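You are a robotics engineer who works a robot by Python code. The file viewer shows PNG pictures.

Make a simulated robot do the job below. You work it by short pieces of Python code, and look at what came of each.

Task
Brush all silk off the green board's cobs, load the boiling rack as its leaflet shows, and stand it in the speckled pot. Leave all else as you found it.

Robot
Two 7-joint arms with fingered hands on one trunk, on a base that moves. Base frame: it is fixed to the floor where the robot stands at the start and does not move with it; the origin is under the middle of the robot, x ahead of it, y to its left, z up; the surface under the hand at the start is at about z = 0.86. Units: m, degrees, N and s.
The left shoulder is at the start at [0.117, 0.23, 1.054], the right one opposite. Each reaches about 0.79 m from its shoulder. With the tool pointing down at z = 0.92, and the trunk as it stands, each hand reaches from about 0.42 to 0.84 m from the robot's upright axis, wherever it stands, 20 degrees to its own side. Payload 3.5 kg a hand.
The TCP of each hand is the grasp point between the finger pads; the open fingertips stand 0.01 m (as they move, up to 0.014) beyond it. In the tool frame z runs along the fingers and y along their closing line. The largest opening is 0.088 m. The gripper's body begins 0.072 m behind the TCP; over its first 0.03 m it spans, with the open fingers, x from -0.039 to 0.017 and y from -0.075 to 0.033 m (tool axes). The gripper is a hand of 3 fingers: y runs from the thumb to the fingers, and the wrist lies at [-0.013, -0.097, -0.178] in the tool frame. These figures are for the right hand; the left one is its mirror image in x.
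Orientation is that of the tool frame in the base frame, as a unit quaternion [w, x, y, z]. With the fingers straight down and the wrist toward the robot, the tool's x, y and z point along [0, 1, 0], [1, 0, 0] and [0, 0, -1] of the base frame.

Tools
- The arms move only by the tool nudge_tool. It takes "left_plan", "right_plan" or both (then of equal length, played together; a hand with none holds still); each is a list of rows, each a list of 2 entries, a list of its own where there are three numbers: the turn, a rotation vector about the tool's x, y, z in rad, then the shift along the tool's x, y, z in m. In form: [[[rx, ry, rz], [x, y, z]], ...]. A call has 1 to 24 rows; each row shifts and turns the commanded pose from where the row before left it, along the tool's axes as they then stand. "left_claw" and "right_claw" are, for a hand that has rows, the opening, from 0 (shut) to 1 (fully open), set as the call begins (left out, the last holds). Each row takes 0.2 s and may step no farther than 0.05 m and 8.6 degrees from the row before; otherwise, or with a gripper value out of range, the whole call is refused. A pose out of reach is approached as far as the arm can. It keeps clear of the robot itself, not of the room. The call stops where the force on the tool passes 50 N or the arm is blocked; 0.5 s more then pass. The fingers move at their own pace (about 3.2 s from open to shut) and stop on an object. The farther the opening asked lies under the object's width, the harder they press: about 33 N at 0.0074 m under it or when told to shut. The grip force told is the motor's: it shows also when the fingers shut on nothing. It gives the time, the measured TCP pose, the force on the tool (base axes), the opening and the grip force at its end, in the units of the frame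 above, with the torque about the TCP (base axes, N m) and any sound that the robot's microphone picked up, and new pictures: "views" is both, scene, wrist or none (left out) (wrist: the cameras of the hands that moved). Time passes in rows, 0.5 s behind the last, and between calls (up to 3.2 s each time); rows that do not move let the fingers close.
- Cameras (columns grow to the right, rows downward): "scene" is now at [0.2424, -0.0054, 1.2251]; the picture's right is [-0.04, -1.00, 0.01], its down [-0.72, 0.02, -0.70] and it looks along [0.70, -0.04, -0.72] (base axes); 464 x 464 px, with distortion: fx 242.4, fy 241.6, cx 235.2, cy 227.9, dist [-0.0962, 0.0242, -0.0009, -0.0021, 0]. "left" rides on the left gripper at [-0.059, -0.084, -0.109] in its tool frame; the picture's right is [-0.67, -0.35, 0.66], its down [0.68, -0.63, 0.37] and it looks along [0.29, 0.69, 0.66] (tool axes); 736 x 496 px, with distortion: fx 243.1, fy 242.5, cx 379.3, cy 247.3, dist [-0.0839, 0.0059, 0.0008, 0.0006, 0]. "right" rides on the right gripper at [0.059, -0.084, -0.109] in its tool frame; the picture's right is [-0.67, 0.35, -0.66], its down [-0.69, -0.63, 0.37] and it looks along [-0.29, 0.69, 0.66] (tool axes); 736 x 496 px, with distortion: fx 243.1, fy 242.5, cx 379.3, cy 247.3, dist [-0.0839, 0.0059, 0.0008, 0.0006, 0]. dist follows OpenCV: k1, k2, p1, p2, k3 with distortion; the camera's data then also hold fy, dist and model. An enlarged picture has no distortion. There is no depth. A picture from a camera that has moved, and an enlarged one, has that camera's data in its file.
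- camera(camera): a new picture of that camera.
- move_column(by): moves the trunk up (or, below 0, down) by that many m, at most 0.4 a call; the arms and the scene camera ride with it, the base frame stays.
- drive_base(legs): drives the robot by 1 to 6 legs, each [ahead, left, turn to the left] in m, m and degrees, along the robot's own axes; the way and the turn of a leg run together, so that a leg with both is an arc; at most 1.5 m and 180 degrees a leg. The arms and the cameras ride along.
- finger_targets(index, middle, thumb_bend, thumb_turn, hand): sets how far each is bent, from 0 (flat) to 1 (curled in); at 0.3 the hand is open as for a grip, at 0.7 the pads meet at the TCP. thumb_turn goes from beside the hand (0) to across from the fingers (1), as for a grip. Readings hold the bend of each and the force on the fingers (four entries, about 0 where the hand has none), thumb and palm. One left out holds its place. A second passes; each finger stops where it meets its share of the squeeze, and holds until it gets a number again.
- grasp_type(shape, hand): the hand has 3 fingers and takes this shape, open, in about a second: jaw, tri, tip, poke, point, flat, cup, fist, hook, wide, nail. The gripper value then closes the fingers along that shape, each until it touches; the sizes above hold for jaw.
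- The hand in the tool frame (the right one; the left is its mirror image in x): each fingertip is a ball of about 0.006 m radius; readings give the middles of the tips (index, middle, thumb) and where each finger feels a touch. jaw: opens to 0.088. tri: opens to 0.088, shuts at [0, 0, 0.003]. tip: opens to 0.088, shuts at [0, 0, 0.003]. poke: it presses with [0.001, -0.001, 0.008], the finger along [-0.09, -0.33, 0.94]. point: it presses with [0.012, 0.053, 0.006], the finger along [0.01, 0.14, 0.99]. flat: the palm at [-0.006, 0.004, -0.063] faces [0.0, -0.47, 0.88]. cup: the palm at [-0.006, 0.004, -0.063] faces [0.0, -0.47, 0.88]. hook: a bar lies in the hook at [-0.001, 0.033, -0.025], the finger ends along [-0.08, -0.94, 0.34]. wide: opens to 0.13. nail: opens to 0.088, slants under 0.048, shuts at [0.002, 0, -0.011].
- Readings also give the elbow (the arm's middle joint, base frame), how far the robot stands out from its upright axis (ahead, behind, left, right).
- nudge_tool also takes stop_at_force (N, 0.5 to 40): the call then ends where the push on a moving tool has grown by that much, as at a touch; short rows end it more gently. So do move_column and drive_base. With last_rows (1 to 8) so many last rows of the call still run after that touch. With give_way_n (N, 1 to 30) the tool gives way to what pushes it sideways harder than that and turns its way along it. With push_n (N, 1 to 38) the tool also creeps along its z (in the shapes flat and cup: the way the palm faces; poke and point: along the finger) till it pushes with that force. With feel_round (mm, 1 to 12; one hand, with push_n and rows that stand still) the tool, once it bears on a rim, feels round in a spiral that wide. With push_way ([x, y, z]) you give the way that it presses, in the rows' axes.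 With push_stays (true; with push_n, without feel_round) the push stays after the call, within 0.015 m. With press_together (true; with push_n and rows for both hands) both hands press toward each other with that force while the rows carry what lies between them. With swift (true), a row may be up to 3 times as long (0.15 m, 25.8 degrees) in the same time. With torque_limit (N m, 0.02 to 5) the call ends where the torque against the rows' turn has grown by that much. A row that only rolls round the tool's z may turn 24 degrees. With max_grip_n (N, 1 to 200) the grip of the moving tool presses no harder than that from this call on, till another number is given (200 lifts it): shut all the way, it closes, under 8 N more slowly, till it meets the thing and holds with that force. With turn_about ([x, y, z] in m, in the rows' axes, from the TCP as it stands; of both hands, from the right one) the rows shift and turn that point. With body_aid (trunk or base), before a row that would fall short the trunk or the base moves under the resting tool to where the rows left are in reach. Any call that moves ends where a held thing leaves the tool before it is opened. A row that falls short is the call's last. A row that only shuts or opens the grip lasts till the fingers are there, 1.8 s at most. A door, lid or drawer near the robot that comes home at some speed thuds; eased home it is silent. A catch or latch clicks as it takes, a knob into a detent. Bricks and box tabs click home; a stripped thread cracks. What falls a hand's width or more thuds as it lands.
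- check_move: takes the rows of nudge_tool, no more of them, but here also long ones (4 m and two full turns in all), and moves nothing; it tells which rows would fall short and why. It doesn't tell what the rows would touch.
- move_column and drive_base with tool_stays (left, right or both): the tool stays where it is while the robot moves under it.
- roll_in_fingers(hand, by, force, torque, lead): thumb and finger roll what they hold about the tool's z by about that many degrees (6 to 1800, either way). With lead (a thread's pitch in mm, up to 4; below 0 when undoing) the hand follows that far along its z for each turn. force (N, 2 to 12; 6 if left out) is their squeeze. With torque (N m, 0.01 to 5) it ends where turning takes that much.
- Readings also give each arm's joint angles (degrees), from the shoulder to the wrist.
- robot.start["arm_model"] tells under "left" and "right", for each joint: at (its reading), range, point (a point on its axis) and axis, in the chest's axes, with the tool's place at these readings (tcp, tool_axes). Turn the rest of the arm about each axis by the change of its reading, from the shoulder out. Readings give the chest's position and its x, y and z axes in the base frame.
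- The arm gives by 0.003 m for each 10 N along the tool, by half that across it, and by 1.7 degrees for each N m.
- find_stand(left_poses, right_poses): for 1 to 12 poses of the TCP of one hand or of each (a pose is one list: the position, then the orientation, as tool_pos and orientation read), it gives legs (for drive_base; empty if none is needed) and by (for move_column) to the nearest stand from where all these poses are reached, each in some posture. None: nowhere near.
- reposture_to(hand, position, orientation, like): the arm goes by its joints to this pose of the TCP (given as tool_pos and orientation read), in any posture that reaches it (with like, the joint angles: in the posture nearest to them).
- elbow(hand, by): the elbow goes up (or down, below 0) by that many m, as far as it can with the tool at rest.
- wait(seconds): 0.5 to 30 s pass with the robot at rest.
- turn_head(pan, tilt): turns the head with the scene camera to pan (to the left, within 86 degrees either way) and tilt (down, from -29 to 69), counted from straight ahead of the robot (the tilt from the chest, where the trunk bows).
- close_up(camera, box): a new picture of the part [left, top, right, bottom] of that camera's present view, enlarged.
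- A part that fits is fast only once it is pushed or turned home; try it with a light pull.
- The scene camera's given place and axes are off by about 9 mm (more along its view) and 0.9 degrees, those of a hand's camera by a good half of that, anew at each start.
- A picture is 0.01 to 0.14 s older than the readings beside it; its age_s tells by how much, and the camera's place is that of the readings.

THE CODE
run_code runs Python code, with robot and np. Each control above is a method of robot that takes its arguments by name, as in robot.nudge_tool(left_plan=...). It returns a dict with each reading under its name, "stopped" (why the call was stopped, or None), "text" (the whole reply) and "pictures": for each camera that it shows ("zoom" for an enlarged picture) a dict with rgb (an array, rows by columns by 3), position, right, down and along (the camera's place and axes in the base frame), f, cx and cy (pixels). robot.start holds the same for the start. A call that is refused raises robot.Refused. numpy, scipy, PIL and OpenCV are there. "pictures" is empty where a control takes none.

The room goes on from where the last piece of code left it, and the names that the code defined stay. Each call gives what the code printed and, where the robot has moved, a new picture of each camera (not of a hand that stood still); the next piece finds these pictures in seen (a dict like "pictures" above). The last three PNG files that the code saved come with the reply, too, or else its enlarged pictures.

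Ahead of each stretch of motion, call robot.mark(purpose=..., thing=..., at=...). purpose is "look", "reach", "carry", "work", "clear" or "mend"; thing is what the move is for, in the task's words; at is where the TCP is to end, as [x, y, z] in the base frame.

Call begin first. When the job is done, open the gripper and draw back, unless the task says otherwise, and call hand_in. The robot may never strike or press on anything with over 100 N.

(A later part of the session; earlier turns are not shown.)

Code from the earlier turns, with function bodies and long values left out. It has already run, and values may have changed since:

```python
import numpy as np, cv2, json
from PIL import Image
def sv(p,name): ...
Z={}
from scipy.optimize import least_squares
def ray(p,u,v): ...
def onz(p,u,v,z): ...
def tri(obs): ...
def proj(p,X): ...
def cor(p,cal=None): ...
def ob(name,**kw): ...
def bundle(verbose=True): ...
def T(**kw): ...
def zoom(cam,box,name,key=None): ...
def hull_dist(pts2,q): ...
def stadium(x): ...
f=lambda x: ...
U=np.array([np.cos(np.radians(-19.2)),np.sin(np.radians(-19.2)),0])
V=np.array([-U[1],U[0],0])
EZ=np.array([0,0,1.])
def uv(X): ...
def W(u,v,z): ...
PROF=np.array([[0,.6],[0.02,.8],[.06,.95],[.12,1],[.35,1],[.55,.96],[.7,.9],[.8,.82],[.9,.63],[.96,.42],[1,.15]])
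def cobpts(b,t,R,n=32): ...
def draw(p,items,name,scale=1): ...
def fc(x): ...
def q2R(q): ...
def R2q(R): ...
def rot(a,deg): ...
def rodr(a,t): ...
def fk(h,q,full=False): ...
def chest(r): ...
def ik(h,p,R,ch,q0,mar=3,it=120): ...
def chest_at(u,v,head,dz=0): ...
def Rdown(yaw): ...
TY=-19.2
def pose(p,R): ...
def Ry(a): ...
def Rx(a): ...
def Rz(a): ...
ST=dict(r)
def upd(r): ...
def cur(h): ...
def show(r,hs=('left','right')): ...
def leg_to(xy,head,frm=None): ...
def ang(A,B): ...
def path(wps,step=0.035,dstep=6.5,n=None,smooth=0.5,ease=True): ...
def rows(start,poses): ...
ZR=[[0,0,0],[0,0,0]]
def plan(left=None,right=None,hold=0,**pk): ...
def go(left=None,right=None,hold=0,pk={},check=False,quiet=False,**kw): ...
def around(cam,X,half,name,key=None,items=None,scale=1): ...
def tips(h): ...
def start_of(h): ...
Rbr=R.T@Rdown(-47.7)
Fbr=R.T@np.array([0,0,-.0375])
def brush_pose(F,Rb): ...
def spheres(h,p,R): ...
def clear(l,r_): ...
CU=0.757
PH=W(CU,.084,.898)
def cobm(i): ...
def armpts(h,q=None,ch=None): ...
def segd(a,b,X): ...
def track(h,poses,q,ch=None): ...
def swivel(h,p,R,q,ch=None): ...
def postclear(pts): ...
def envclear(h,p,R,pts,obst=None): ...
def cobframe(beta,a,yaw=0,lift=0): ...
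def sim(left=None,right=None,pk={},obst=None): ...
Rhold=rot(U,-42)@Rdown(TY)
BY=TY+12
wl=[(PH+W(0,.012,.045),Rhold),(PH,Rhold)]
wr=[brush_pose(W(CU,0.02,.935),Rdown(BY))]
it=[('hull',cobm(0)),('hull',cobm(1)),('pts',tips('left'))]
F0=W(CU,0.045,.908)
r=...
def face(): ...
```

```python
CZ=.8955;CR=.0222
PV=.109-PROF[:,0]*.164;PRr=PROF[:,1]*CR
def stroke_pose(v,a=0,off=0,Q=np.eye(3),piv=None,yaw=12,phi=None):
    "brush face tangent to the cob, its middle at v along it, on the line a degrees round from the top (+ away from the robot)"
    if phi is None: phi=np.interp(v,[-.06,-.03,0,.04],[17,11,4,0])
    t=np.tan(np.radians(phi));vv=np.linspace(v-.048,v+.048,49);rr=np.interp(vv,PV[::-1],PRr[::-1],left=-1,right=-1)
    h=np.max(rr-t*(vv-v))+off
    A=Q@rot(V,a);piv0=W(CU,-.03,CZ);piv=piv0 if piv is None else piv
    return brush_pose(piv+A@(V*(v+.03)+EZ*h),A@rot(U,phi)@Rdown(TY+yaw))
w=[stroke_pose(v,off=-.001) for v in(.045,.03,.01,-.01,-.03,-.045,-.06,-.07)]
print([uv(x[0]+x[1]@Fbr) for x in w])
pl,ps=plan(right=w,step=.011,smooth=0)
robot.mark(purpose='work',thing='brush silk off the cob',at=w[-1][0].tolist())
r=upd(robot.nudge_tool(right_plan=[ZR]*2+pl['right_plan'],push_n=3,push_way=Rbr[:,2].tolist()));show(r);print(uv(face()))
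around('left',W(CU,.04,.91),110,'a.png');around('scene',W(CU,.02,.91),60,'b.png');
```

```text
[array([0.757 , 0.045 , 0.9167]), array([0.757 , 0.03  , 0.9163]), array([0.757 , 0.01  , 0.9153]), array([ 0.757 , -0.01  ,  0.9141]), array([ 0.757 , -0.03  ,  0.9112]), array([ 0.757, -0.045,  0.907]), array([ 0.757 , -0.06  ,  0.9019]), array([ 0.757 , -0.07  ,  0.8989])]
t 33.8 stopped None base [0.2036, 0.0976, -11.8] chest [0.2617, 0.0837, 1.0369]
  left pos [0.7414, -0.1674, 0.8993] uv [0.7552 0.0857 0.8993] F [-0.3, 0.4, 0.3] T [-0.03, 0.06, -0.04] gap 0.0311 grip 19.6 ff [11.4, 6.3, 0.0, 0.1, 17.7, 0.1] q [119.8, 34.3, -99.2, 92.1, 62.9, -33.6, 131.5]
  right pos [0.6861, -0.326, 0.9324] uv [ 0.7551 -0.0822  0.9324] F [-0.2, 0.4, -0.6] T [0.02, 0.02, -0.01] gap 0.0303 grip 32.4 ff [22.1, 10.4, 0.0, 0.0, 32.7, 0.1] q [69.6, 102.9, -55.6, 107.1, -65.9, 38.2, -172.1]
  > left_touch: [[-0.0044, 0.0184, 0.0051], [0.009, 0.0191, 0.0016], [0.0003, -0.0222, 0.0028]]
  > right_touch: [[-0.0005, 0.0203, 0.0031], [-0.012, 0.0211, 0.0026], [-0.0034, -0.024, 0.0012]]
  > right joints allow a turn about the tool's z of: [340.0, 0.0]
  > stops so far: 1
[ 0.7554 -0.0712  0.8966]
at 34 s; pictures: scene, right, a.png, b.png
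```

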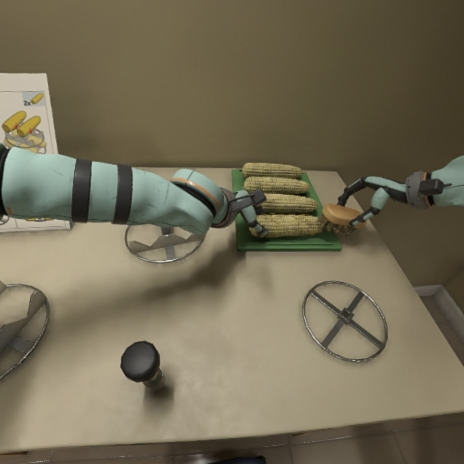

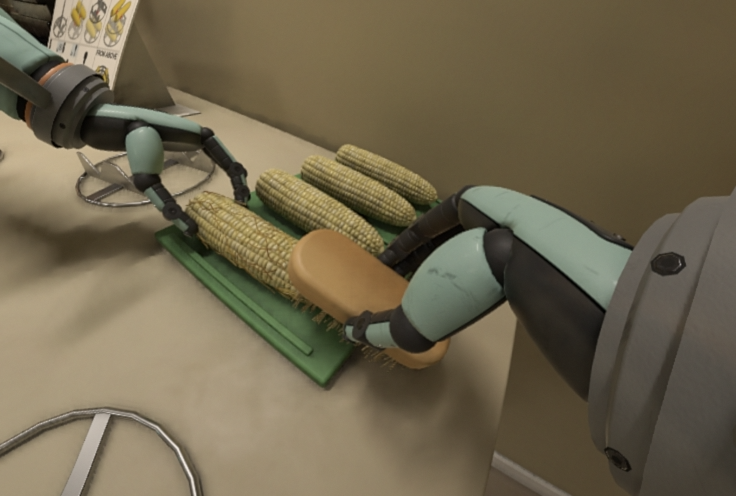

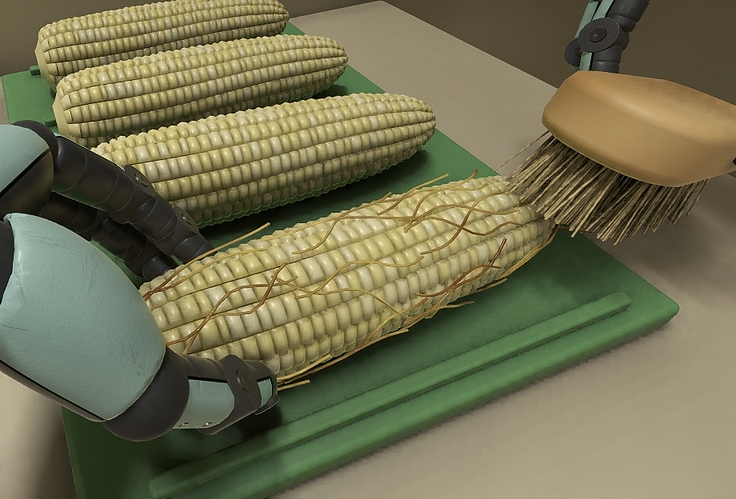

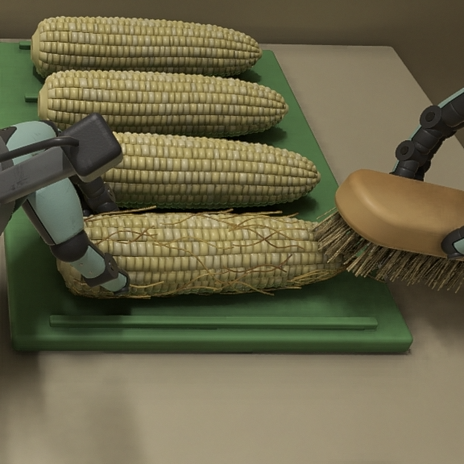

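```python
def unwrap(p,Q=np.eye(3),piv=None,a0=-130,a1=70,sc=5000,cu=None):
    piv=W(cu or CU,-.03,CZ) if piv is None else piv
    vv=np.arange(.112,-.058,-1/sc);aa=np.radians(np.arange(a1,a0,-np.degrees(1/sc/CR)));rr=np.interp(vv,PV[::-1],PRr[::-1])
    X=(vv[None,:,None]+.03)*V+rr[None,:,None]*(np.cos(aa)[:,None,None]*EZ+np.sin(aa)[:,None,None]*U)
    x=proj(cor(p),X.reshape(-1,3)@Q.T+piv).reshape(len(aa),len(vv),2).astype(np.float32)
    im=cv2.remap(p['rgb'],x[...,0],x[...,1],cv2.INTER_CUBIC)
    for a in range(-180,181,30):
        y=int((a1-a)/(a1-a0)*len(aa))
        if 0<=y<len(aa): cv2.putText(im,str(a),(0,y+4),0,.4,(255,0,0));cv2.line(im,(len(vv)-10,y),(len(vv),y),(255,0,0))
    return im
z=around('scene',W(CU,.02,.90),50,None,'c11S')
Image.fromarray(np.r_[unwrap(Z['cobs5S']),unwrap(z)]).save('a.png')
z=around('left',W(CU,.035,.90),85,'c.png','c11L')
Image.fromarray(np.r_[unwrap(Z['c9L']),unwrap(z)]).save('b.png')
```

```text
at 34 s; pictures: a.png, c.png, b.png
```

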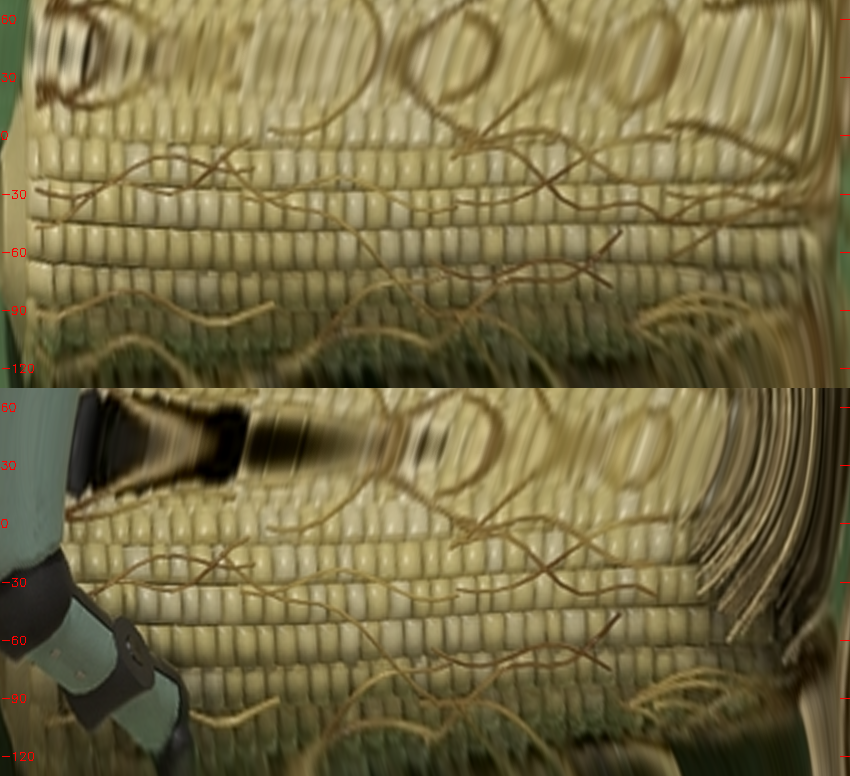

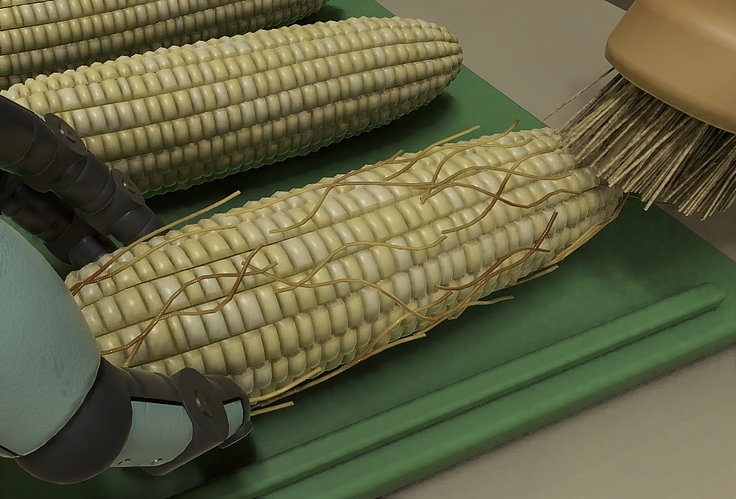

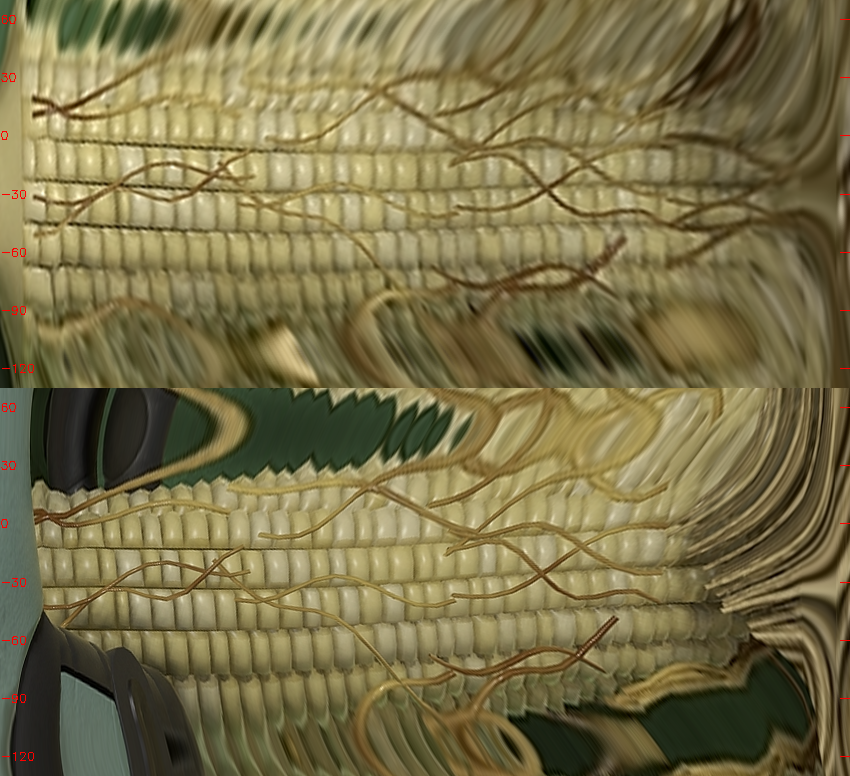

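```python
def yaw_at(v): return float(np.interp(v,[-.03,.04],[0,12]))
def phi_at(v): return float(np.interp(v,[-.055,-.03,0,.04],[13,9,3.5,0]))
def SP(v,a=0,off=-.002,**k): return stroke_pose(v,a,off,yaw=yaw_at(v),phi=phi_at(v),**k)
w=[SP(v) for v in(-.05,-.03,-.01,.01,.03,.055)]
robot.mark(purpose='work',thing='brush silk off the cob',at=w[-1][0].tolist())
r=go(right=w,hold=3,pk=dict(step=.014,smooth=0),push_n=4,push_way=Rbr[:,2].tolist());print(uv(face()))
z=around('left',W(CU,.035,.90),85,'c.png');around('scene',W(CU,.02,.91),60,'b.png');
```

```text
right err mm [3.0194 1.7114 1.1   ] deg 0.71
t 37.1 stopped None base [0.2036, 0.0976, -11.8] chest [0.2621, 0.0852, 1.037]
  right pos [0.736, -0.1953, 0.9543] uv [0.7593 0.0576 0.9543] F [0.1, -1.4, 3.9] T [-0.01, -0.02, -0.02] gap 0.0306 grip 33.4 ff [22.1, 10.8, 0.0, 0.0, 32.2, 0.0] q [94.2, 79.3, -61.2, 112.5, -120.5, 71.8, -137.1]
  > left_mean force: [-0.06, 2.0, 0.43]
  > left_touch: [[-0.0064, 0.0182, 0.0037], [0.0079, 0.0189, 0.0026], [0.0004, -0.0214, 0.0035]]
  > right_mean force: [0.25, -1.83, 3.35]
  > right_touch: [[0.0004, 0.0193, 0.0027], [-0.013, 0.0187, 0.004], [-0.0026, -0.0238, 0.0019]]
  > right joints allow a turn about the tool's z of: [320.0, -20.0]
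  > stops so far: 1
[0.7595 0.0574 0.9168]
at 37 s; pictures: scene, right, c.png, b.png
```

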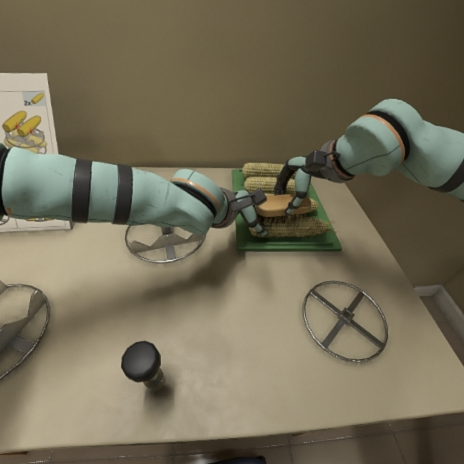

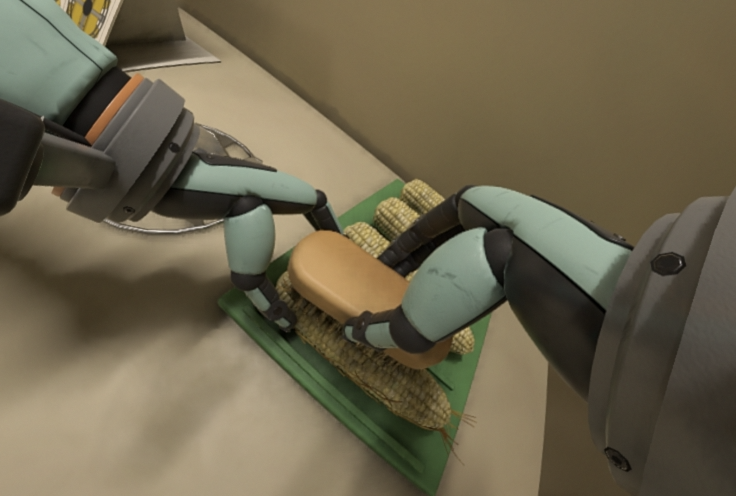

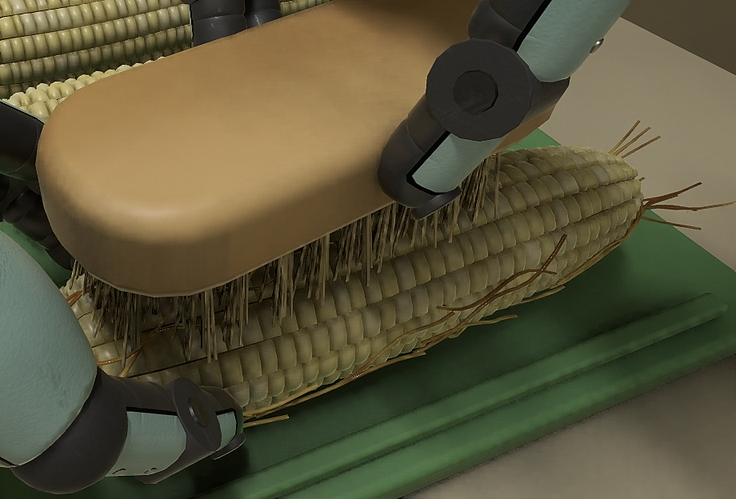

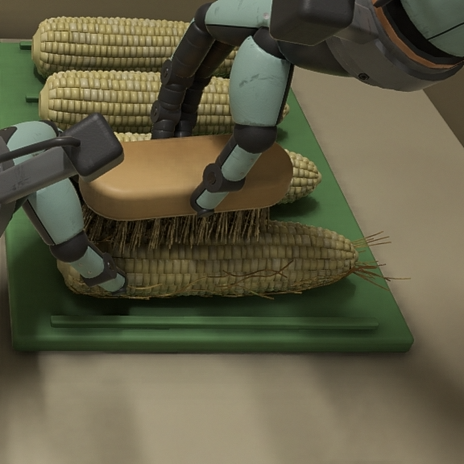

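```python
def butt_pose(v,a=0,off=-.002,**k): return stroke_pose(v,a,off,yaw=10,phi=-1.5,**k)
print(clear(cur('left'),butt_pose(.063)))
w=[butt_pose(v) for v in(.035,.062)]
robot.mark(purpose='work',thing='brush silk off the cob',at=w[-1][0].tolist())
r=go(right=w,pk=dict(step=.009,smooth=0,ease=False),push_n=4,push_way=Rbr[:,2].tolist());print(uv(face()))
z=around('left',W(CU,.07,.91),70,'c.png');around('right',W(CU,.08,.91),50,'b.png');
```

```text
0.0027282135035670424
right err mm [-0.9055 -0.5263  1.232 ] deg 0.28
t 38.9 stopped None base [0.2036, 0.0976, -11.8] chest [0.262, 0.0852, 1.037]
  right pos [0.7347, -0.19, 0.9551] uv [0.7563 0.0622 0.9551] F [1.2, -1.1, 3.7] T [-0.04, -0.07, -0.09] gap 0.0307 grip 32.6 ff [23.3, 12.1, 0.1, 0.1, 33.7, 0.0] q [95.4, 78.2, -62.0, 113.0, -122.8, 74.3, -135.2]
  > left_touch: [[-0.0046, 0.0173, 0.0044], [0.0089, 0.0191, 0.001], [-0.0001, -0.0217, 0.0025]]
  > right_touch: [[0.0004, 0.0199, 0.003], [-0.0136, 0.0197, 0.0031], [-0.0052, -0.024, 0.002]]
  > right joints allow a turn about the tool's z of: [320.0, -20.0]
  > stops so far: 1
[0.7563 0.0614 0.9176]
at 39 s; pictures: scene, right, c.png, b.png
```

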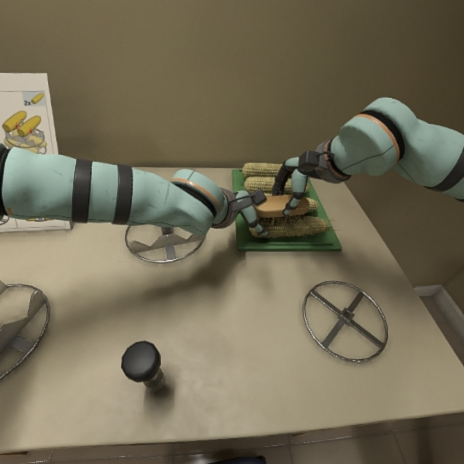

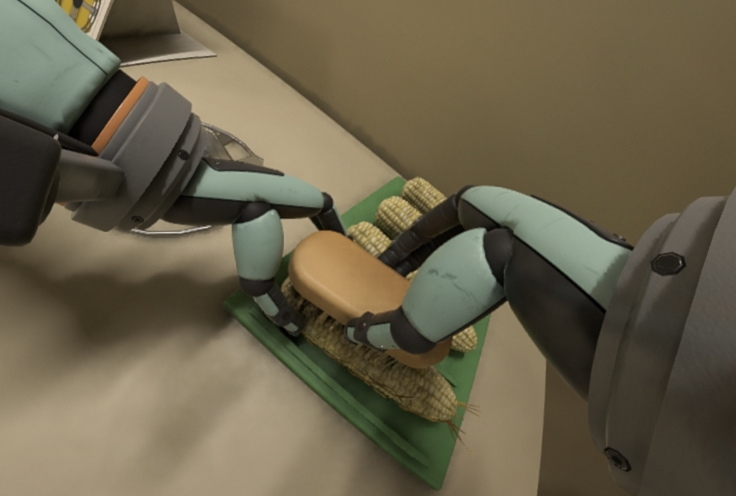

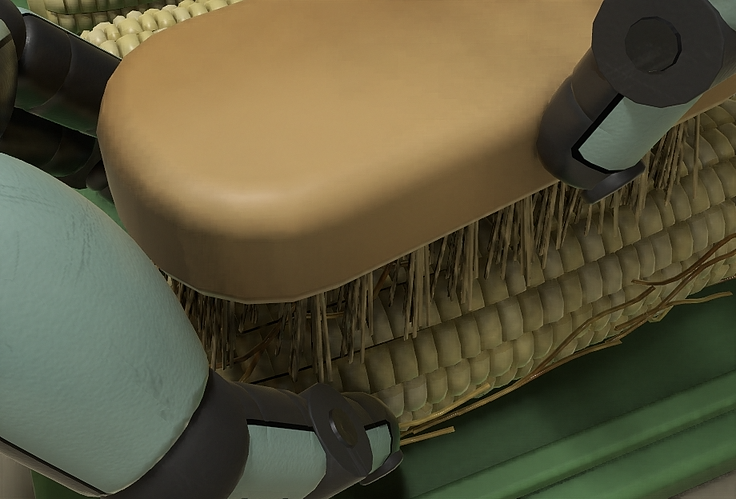

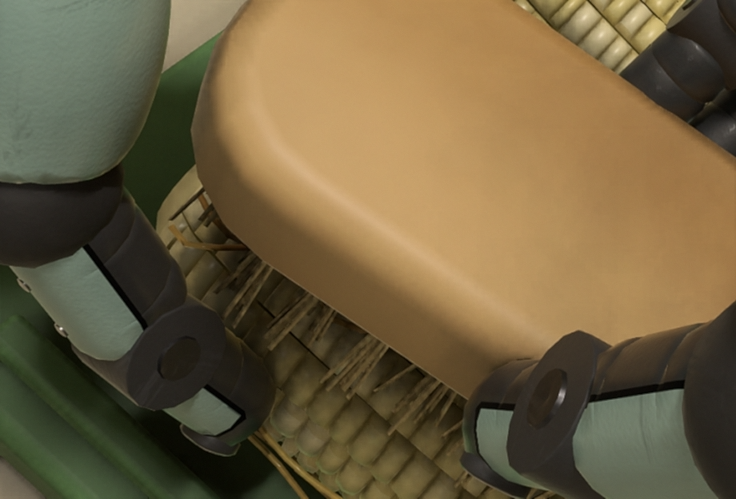

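```python
def butt_pose(v,a=0,off=-.002,phi=-6,**k): return stroke_pose(v,a,off,yaw=8,phi=phi,**k)
w=[butt_pose(v) for v in(.025,.058)]
robot.mark(purpose='work',thing='brush silk off the cob',at=w[-1][0].tolist())
r=go(right=w,hold=2,pk=dict(step=.009,smooth=0,ease=False),push_n=4,push_way=Rbr[:,2].tolist());print(uv(face()))
z=around('left',W(CU,.07,.91),70,'c.png');around('right',W(CU,.08,.91),50,'b.png');
```

```text
right err mm [ 0.2437  0.6764 -1.8812] deg 0.33
t 41.4 stopped None base [0.2036, 0.0976, -11.8] chest [0.2619, 0.0851, 1.0371]
  right pos [0.7355, -0.1898, 0.9544] uv [0.757  0.0626 0.9544] F [-0.5, -1.5, 5.3] T [0.03, -0.06, -0.04] gap 0.0303 grip 32.6 ff [23.4, 11.0, 0.0, 0.1, 33.7, 0.0] q [99.2, 76.1, -64.9, 112.9, -127.5, 80.9, -135.2]
  > left_mean force: [-0.49, 0.55, 0.86]
  > left_touch: [[-0.0046, 0.0177, 0.0041], [0.0078, 0.0184, 0.0026], [0.001, -0.0221, 0.0039]]
  > right_mean force: [0.61, -1.89, 5.38]
  > right_touch: [[0.0004, 0.0203, 0.0032], [-0.0133, 0.0199, 0.003], [-0.005, -0.0245, 0.0024]]
  > right joints allow a turn about the tool's z of: [320.0, -30.0]
  > stops so far: 1
[0.757  0.0587 0.9171]
at 41 s; pictures: scene, right, c.png, b.png
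```

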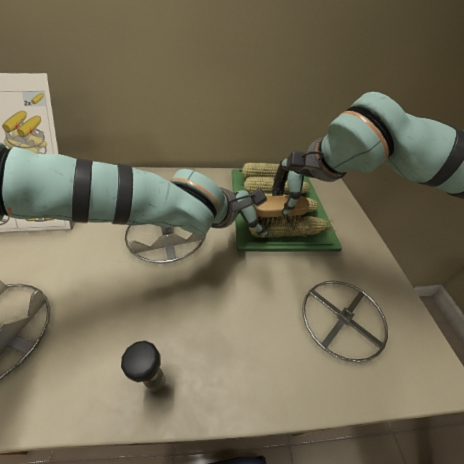

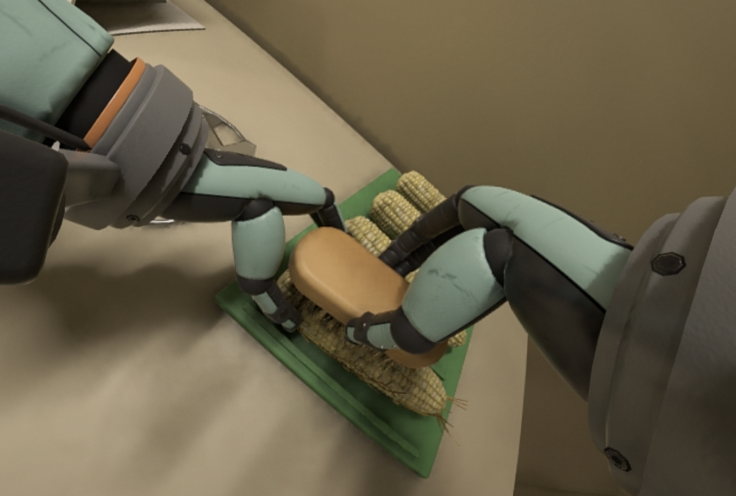

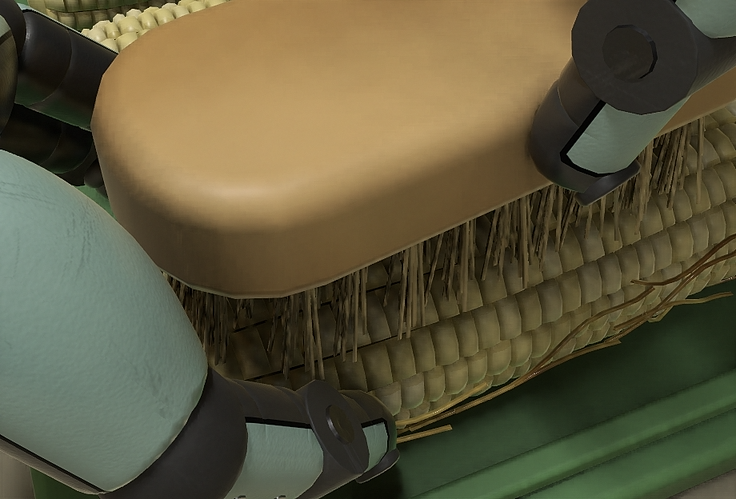

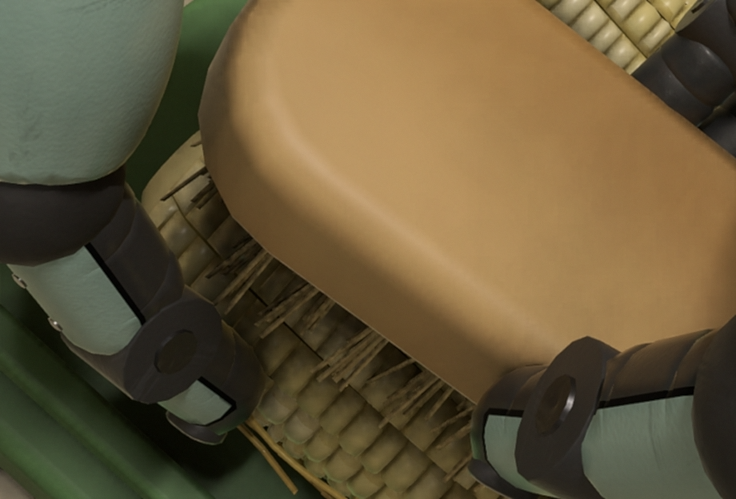

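```python
pL,RL=cur('left');AX=W(CU,.084,CZ)
def turned(p,R,a,du=0,dz=0,ax=None):
    ax=AX if ax is None else ax;Q=rot(V,a);return ax+Q@(p-ax)+W(du,0,dz),Q@R
wl=[turned(pL,RL,-4,.001,.008),turned(pL,RL,-28,.009,.009),turned(pL,RL,-32,.010,0.0005)]
wr=[brush_pose(W(CU,.035,.945),Rdown(TY+5)),brush_pose(W(CU+.01,.01,.94),Rdown(TY))]
sim(wl,wr,dict(n=10))
t=track('left',wl,ST['left_joint angles']);print(postclear(t[-1][2]))
for lam in(42,35):
  for a in(25,32,38):
    q,e,pts=ik('left',W(CU-.018,.084,CZ+.004),rot(V,a)@rot(U,-lam)@Rdown(TY),chest(ST),ST['left_joint angles']);print(lam,a,q.round(),round(e,4),postclear(pts))
```

```text
left 10 rows; clear cm [4, 3, 2, 1, 0, 0, -1, -2, -2, -3] end q [101.  33. -87.  99.  12. -54. 150.] elbow [0.6691 0.2755 1.0265]
right 10 rows; clear cm [10, 11, 11, 12, 12, 12, 12, 12, 12, 12] end q [  95.   85.  -61.  112. -122.   76. -133.] elbow [ 0.3783 -0.4322  1.1025]
hands apart -0.001 every row is in reach
-0.01943322383411715
42 25 [121.  30. -98.  78. 124. -42.  92.] 0.0002 0.07299033158335544
42 32 [118.  28. -94.  71. 134. -51.  88.] 0.0001 0.06687862839486894
42 38 [117.  26. -92.  65. 142. -59.  87.] 0.0 0.06663544079234804
35 25 [122.  27. -98.  73. 128. -50.  89.] 0.0 0.08820910225649672
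35 32 [120.  25. -95.  65. 138. -59.  86.] 0.0 0.08474489851671954
35 38 [119.  22. -93.  58. 146. -68.  85.] 0.0001 0.08641239893636624
at 41 s; pictures: scene
```

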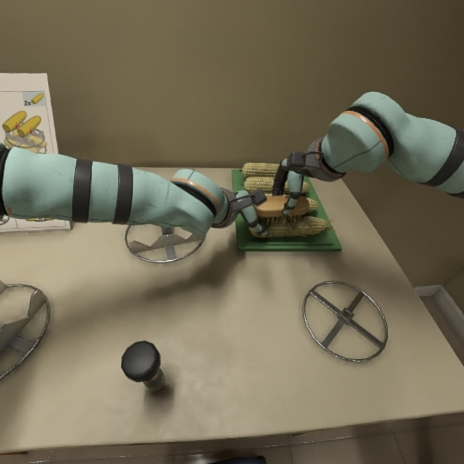

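```python
for lam in(15,22,30,36):
  for a in(-30,-20):
    pp=(W(CU+.011,.08,CZ+.004),rot(V,a)@rot(U,-lam)@Rdown(TY))
    q,e,pts=ik('left',*pp,chest(ST),ST['left_joint angles']);o=swivel('left',*pp,q)
    print(lam,a,q.round(),round(postclear(pts),3),round(postclear(o[-1][1]),3))
wl=[turned(pL,RL,0,0,.002),turned(pL,RL,5,-.003,.009),turned(pL,RL,27,-.015,.009),turned(pL,RL,30,-.0155,0.001)]
wr=[brush_pose(W(CU,.035,.945),Rdown(TY+5)),brush_pose(W(CU-.017,.015,.935),Rdown(TY))]
sim(wl,wr,dict(n=10))
print(uv(wl[-1][0]+np.array(ST['left_fingertips'])@wl[-1][1].T))
```

```text
15 -30 [ 124.   21. -104.   94.   49.  -74.  147.] 0.109 0.204
15 -20 [ 129.   22. -106.   90.   62.  -62.  138.] 0.127 0.238
22 -30 [ 119.   25. -100.   96.   40.  -69.  148.] 0.079 0.158
22 -20 [ 124.   25. -102.   92.   53.  -59.  141.] 0.099 0.197
30 -30 [113.  29. -96.  97.  30. -64. 149.] 0.042 0.11
30 -20 [118.  29. -98.  94.  43. -54. 143.] 0.064 0.148
36 -30 [108.  31. -92.  98.  22. -58. 149.] 0.013 0.067
36 -20 [113.  31. -94.  95.  35. -51. 145.] 0.036 0.109
left 10 rows; clear cm [4, 4, 4, 4, 3, 3, 3, 2, 2, 2] end q [118.  29. -94.  72. 131. -50.  90.] elbow [0.6558 0.2303 1.1084]
right 10 rows; clear cm [10, 11, 11, 12, 12, 12, 12, 12, 12, 12] end q [  94.   87.  -60.  119. -124.   77. -128.] elbow [ 0.3659 -0.4361  1.1049]
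hands apart -0.005 every row is in reach
[[0.7606 0.0802 0.8893]
 [0.7575 0.0908 0.8809]
 [0.719  0.0828 0.9098]]
at 41 s; pictures: scene
```

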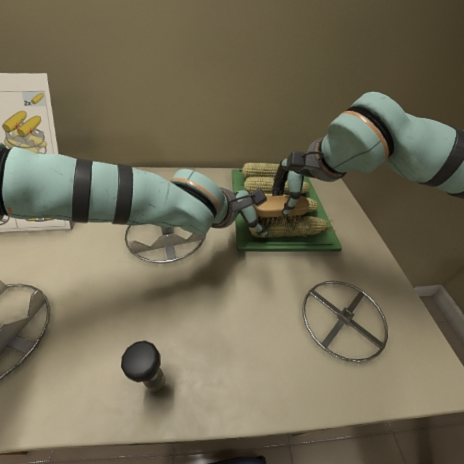

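```python
def duo(L=None,R_=None,quiet=False,dry=False,obst=None,**kw):
    "L, R_: lists of segments; a segment is a number of still rows or (waypoints, rows)"
    ps={}
    for h,segs in(('left',L),('right',R_)):
        if segs is None: continue
        out=[];last=cur(h)
        for s in segs:
            if isinstance(s,int): out+=[last]*s
            else: out+=path([last]+s[0],n=s[1],**(s[2] if len(s)>2 else {}));last=out[-1]
        ps[h]=out
    n=max(map(len,ps.values()))
    for h in ps: ps[h]+=[ps[h][-1]]*(n-len(ps[h]))
    pl={h+'_plan':rows(cur(h),ps[h]) for h in ps}
    if dry:
        for h in ps:
            t=track(h,ps[h],ST[h+'_joint angles'])
            print(h,n,'rows; clear cm',[int(100*envclear(h,*pp,x[2],obst)) if x[1]<1e-3 else 'X' for pp,x in zip(ps[h],t)],'post',round(min(postclear(x[2]) for x in t),3),'end q',t[-1][0].round())
        print('apart',[int(1000*clear(a,b)) for a,b in zip(ps.get('left',[cur('left')]*n),ps.get('right',[cur('right')]*n))],robot.check_move(**pl)['text'].split('\n')[0],'max row',max(np.linalg.norm(x[1]) for p_ in pl.values() for x in p_).round(3),np.degrees(max(np.linalg.norm(x[0]) for p_ in pl.values() for x in p_)).round(1));return ps
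    r=upd(robot.nudge_tool(**pl,**kw))
    for h in ps: print(h,'err mm',(cur(h)[0]-ps[h][-1][0])*1000,'deg %.2f'%ang(cur(h)[1],ps[h][-1][1]))
    if not quiet or r['stopped']: show(r,list(ps))
    return r
wr=[brush_pose(W(CU,.035,.94),Rdown(TY+5)),brush_pose(W(CU-.015,.005,.94),Rdown(TY))]
robot.mark(purpose='work',thing='turn the cob',at=wl[-1][0].tolist())
r=duo([2,(wl,9)],[(wr,6)])
z=around('left',W(CU,.035,.90),110,'a.png');z=around('scene',W(CU,.03,.91),60,'b.png');around('right',W(CU,.08,.90),70,'c.png');
```

```text
left err mm [0.2102 0.3997 0.958 ] deg 0.24
right err mm [ 0.1284 -0.8028 -2.9   ] deg 0.33
t 44.0 stopped None base [0.2036, 0.0976, -11.8] chest [0.263, 0.084, 1.0371]
  left pos [0.7292, -0.163, 0.9003] uv [0.7422 0.0859 0.9003] F [1.6, 0.8, 0.8] T [-0.01, 0.03, 0.1] gap 0.0291 grip 27.7 ff [16.7, 9.0, 0.0, 0.1, 24.7, 0.1] q [117.7, 30.0, -92.6, 73.9, 128.4, -50.8, 92.1]
  right pos [0.7025, -0.2401, 0.9746] uv [0.7424 0.0043 0.9746] F [-0.3, 0.6, -1.0] T [0.0, -0.03, -0.01] gap 0.0303 grip 32.9 ff [22.5, 11.2, 0.0, 0.1, 33.6, 0.1] q [94.3, 89.0, -59.4, 118.8, -121.8, 76.9, -129.5]
  > left_touch: [[-0.0063, 0.0184, 0.0041], [0.0087, 0.0189, 0.001], [0.0013, -0.0215, 0.0037]]
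  > right_touch: [[-0.0007, 0.02, 0.0033], [-0.0131, 0.0202, 0.003], [-0.0045, -0.0244, 0.0013]]
  > left joints allow a turn about the tool's z of: [100.0, -50.0]
  > right joints allow a turn about the tool's z of: [340.0, -30.0]
  > stops so far: 1
at 44 s; pictures: scene, right, left, a.png, b.png, c.png
```

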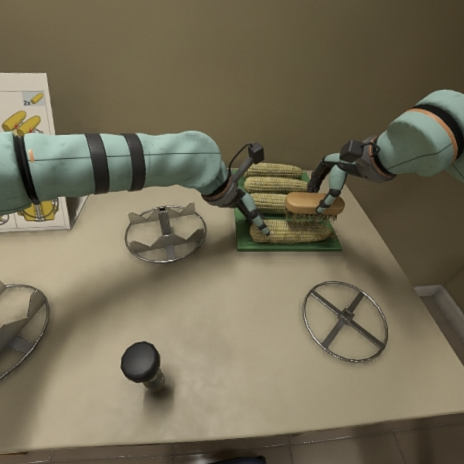

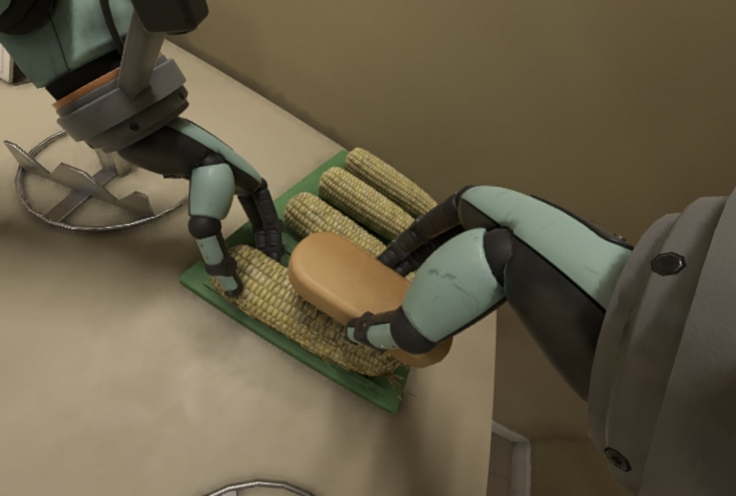

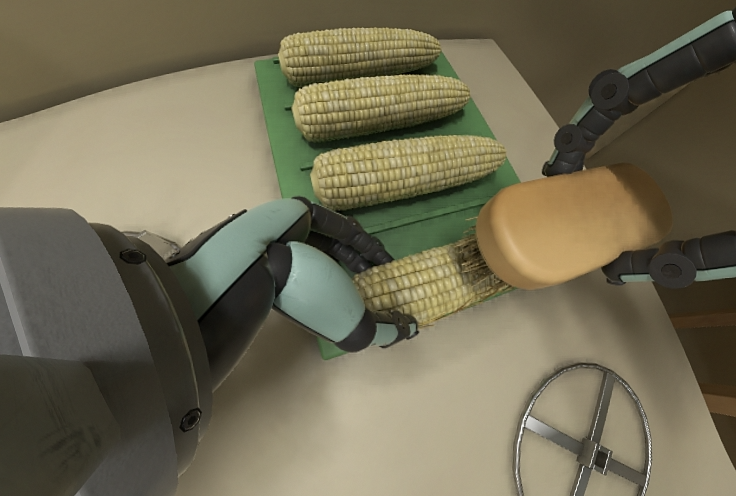

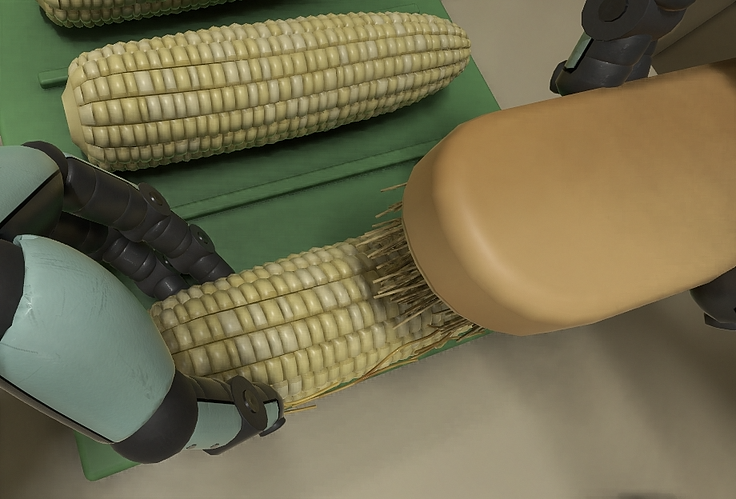

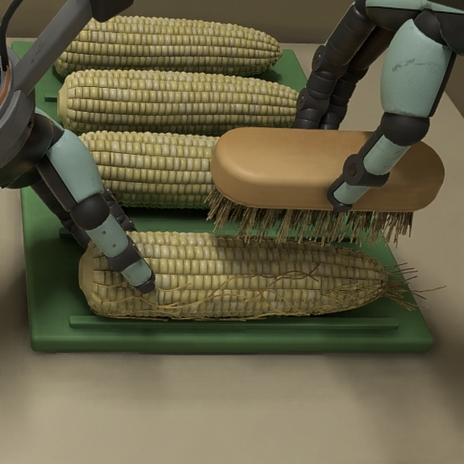

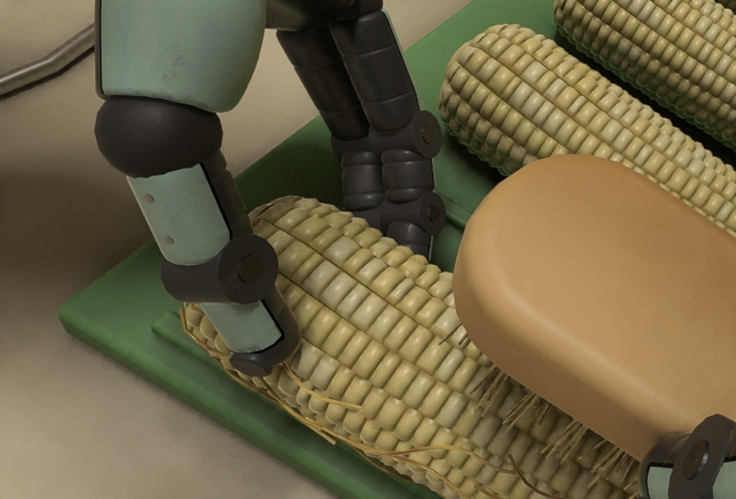

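```python
cu1=0.742
Rroll=rot(U,-2.5)@Rdown(TY+20)
wr=[brush_pose(W(cu1-.011,.015,.925),Rroll),brush_pose(W(cu1-.012,.016,.9165),Rroll)]
duo(None,[(wr,6)],dry=True)
robot.mark(purpose='work',thing='roll the cob on with the brush',at=wr[-1][0].tolist())
r=duo(None,[(wr,6),2]);print(uv(face()))
pL,RL=cur('left')
RG2=rot(V,-30)@rot(U,-30)@Rdown(TY);PG2=W(CU+.011,.083,CZ+.004)
wl1=[(pL+W(.004,.002,.009),RL)];wl2=[(pL+W(.016,.02,.04),rot(V,-8)@RL),(PG2+W(-.015,.025,.05),RG2)]
duo([2,(wl1,3),(wl2,12)],dry=True);
```

```text
right 6 rows; clear cm [12, 12, 11, 11, 10, 10] post 0.53 end q [  90.   88.  -59.  115. -109.   67. -152.]
apart [61, 65, 65, 63, 61, 61] every row is in reach max row 0.006 5.5
right err mm [-2.0946  0.4179  2.3357] deg 0.30
t 45.6 stopped None base [0.2036, 0.0976, -11.8] chest [0.2625, 0.0841, 1.0372]
  right pos [0.6931, -0.223, 0.9563] uv [0.7279 0.0173 0.9563] F [0.8, -0.9, 2.7] T [0.02, -0.05, 0.01] gap 0.0303 grip 33.2 ff [22.6, 11.1, 0.0, 0.0, 33.9, 0.0] q [90.5, 88.1, -58.5, 116.0, -108.6, 68.4, -151.4]
  > left_mean force: [0.88, 0.06, -0.22]
  > left_touch: [[-0.0061, 0.0181, 0.0043], [0.0081, 0.019, 0.0016], [-0.0014, -0.0214, 0.0021]]
  > right_mean force: [0.27, -0.53, 2.53]
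  > right_touch: [[0.0, 0.0204, 0.0027], [-0.0127, 0.0206, 0.003], [-0.004, -0.0245, 0.0024]]
  > right joints allow a turn about the tool's z of: [340.0, -10.0]
  > stops so far: 1
[0.7277 0.0157 0.9188]
left 17 rows; clear cm [2, 2, 2, 2, 3, 4, 5, 6, 7, 8, 8, 8, 8, 8, 6, 5, 4] post 0.061 end q [ 125.   36. -102.  106.   35.  -62.  155.]
apart [61, 61, 62, 64, 65, 74, 80, 73, 62, 53, 46, 43, 43, 46, 51, 55, 57] every row is in reach max row 0.019 6.2
at 46 s; pictures: scene, right
```

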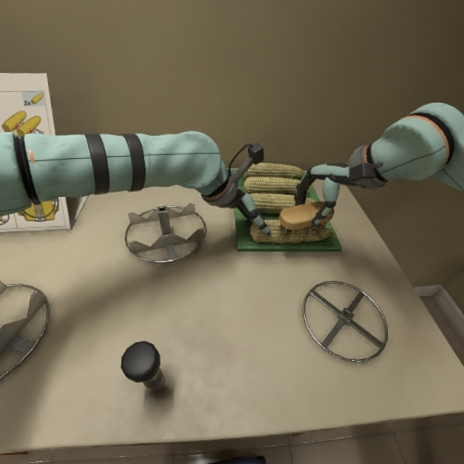

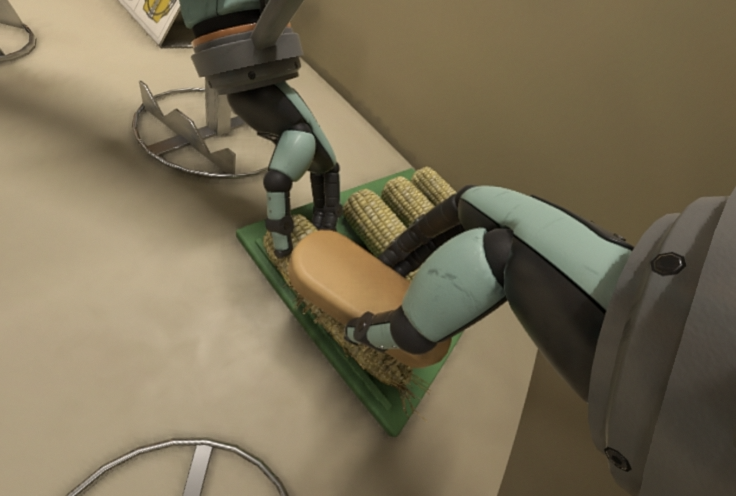

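```python
robot.mark(purpose='clear',thing='cob (left hand lets go to grip further round)',at=wl2[-1][0].tolist())
r=duo([2,(wl1,3),(wl2,12)],left_claw=0.64);print(r['right_contact_force'])
z=around('scene',W(CU,.03,.91),60,'a.png')
pR,RR=cur('right')
wr=[(pR+W(.052,0,-.0005),RR)]
robot.mark(purpose='work',thing='roll the cob on with the brush',at=wr[-1][0].tolist())
r=duo(None,[1,(wr,9)],push_n=3,push_way=(RR.T@-EZ).tolist());print(uv(face()))
def cobu(u,v0=.109,du=0): return cobpts(W(u,v0,CZ),W(u+du,v0-.164,CZ),CR)
it=[('hull',cobu(CU+.011))]
around('left',W(CU,.04,.90),110,'b.png',None,it);around('scene',W(CU,.03,.91),60,'c.png',None,it,1.5);
```

```text
left err mm [-0.133   0.2439 -0.4   ] deg 0.30
t 50.7 stopped None base [0.2036, 0.0976, -11.8] chest [0.2626, 0.084, 1.0373]
  left pos [0.7465, -0.1454, 0.9491] uv [0.7528 0.1082 0.9491] F [0.6, 0.9, 0.0] T [0.0, 0.02, 0.02] gap 0.0579 grip 0.0 ff [0.0, 0.0, 0.0, 0.0, 0.0, 0.0] q [122.3, 37.1, -98.8, 107.2, 35.5, -63.4, 151.6]
  > right_touch: [[0.0, 0.0207, 0.0029], [-0.0133, 0.0193, 0.0037], [-0.0036, -0.0243, 0.0026]]
  > left joints allow a turn about the tool's z of: [340.0, -40.0]
  > stops so far: 1
[0.4, -0.9, 1.4]
right err mm [ 0.8924 -1.0989 -2.5   ] deg 0.30
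t 53.1 stopped None base [0.2036, 0.0976, -11.8] chest [0.263, 0.0838, 1.0372]
  right pos [0.7452, -0.2406, 0.9516] uv [0.7829 0.0179 0.9516] F [-0.7, 0.3, 1.0] T [0.06, 0.03, 0.02] gap 0.0303 grip 32.9 ff [22.7, 10.5, 0.1, 0.0, 33.3, 0.1] q [91.8, 81.1, -60.1, 103.2, -108.0, 69.3, -159.3]
  > right_touch: [[0.0004, 0.0201, 0.0035], [-0.0126, 0.0206, 0.0021], [-0.0034, -0.0241, 0.0016]]
  > right joints allow a turn about the tool's z of: [160.0, -10.0]
  > stops so far: 1
[0.7827 0.0163 0.9141]
at 53 s; pictures: scene, right, left, a.png, b.png, c.png
```

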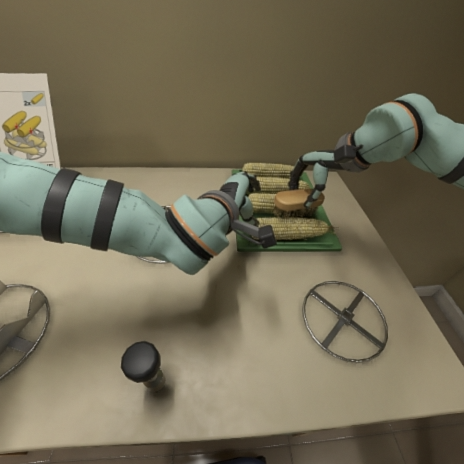

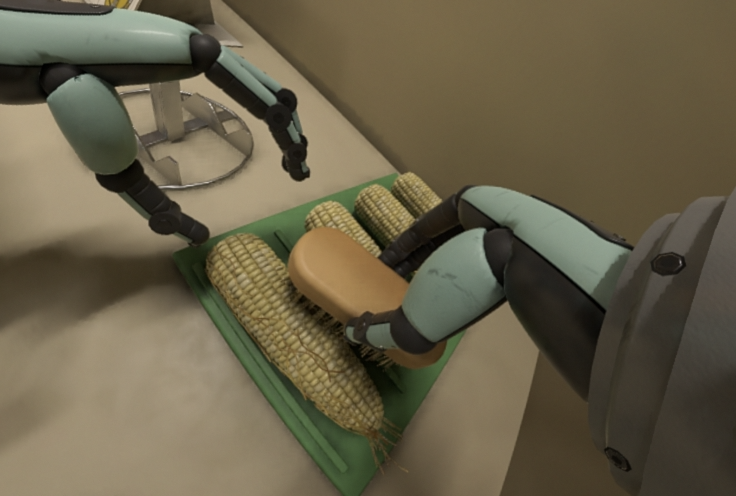

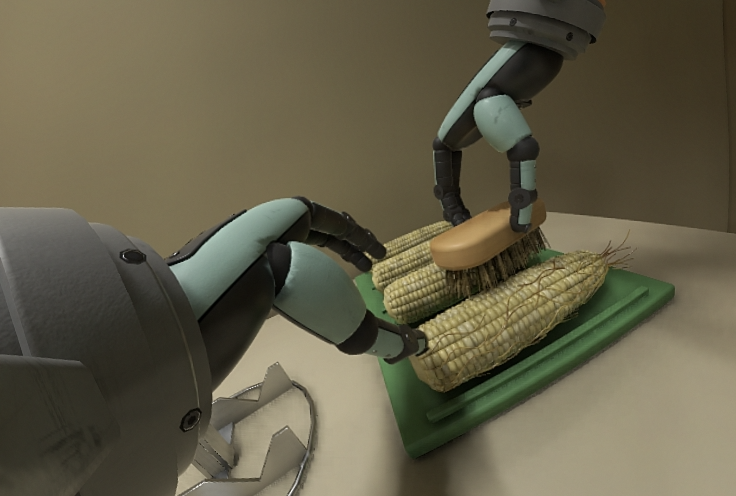

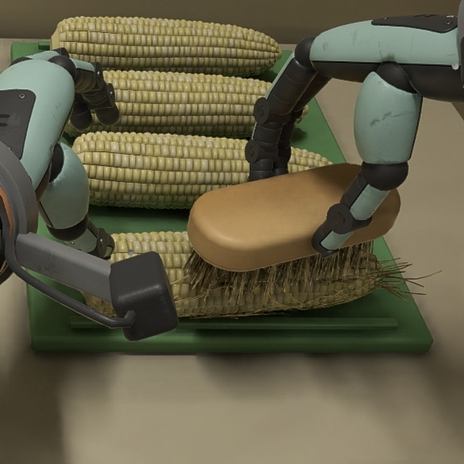

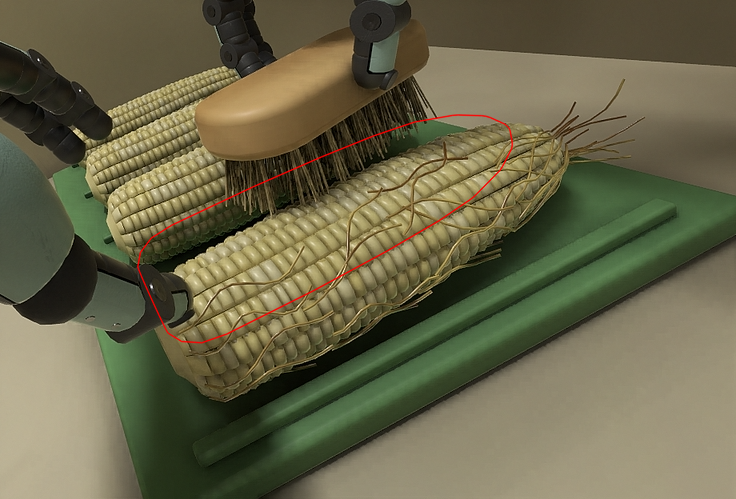

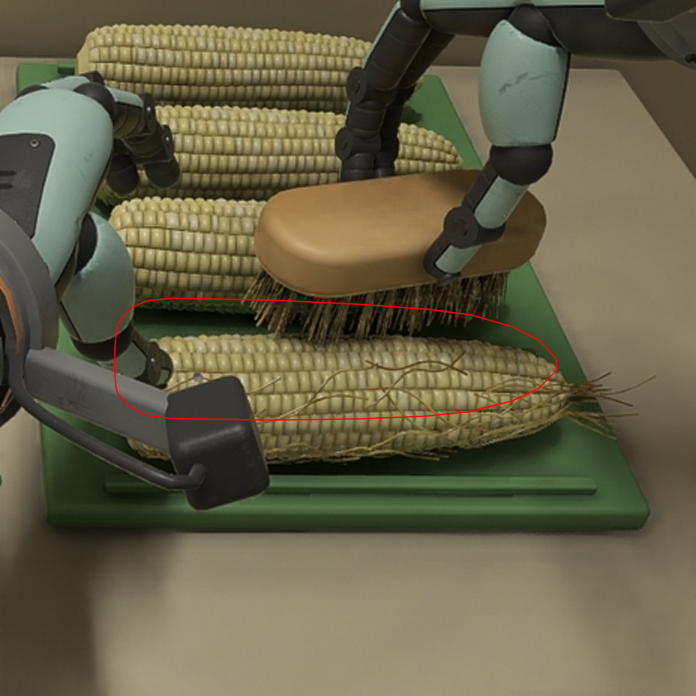

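```python
zl=around('left',W(CU,.04,.90),110,None);zs=around('scene',W(CU,.03,.91),60,None);zr=around('right',W(CU-.01,.03,.90),135,None)
sl=[(205,398),(235,397),(290,368),(370,320),(450,272),(520,225),(556,188),(567,155),(553,133),(510,124),(450,138),(380,166),(300,205),(230,243)]
ss=np.array([(180,340),(240,336),(330,336),(420,338),(480,343),(530,358),(558,380),(566,400),(550,424),(510,444),(440,455),(340,458),(280,460)])/1.5
def fitcob(data,x0):
    g=lambda x:np.concatenate([hull_dist(proj(cor(z),cobu(*x)),q)/z['f'] for z,q in data])
    s=least_squares(g,x0,x_scale=.01);return s.x
c=fitcob([(zl,sl),(zs,ss)],[.747,.109,0]);print(c)
Image.fromarray(np.r_[unwrap(zl,cu=c[0]+c[2]/2),unwrap(zs,cu=c[0]+c[2]/2)]).save('a.png');draw(zr,[('hull',cobu(*c))],'b.png')
```

```text
[0.7421 0.1099 0.0071]
at 53 s; pictures: a.png, b.png
```

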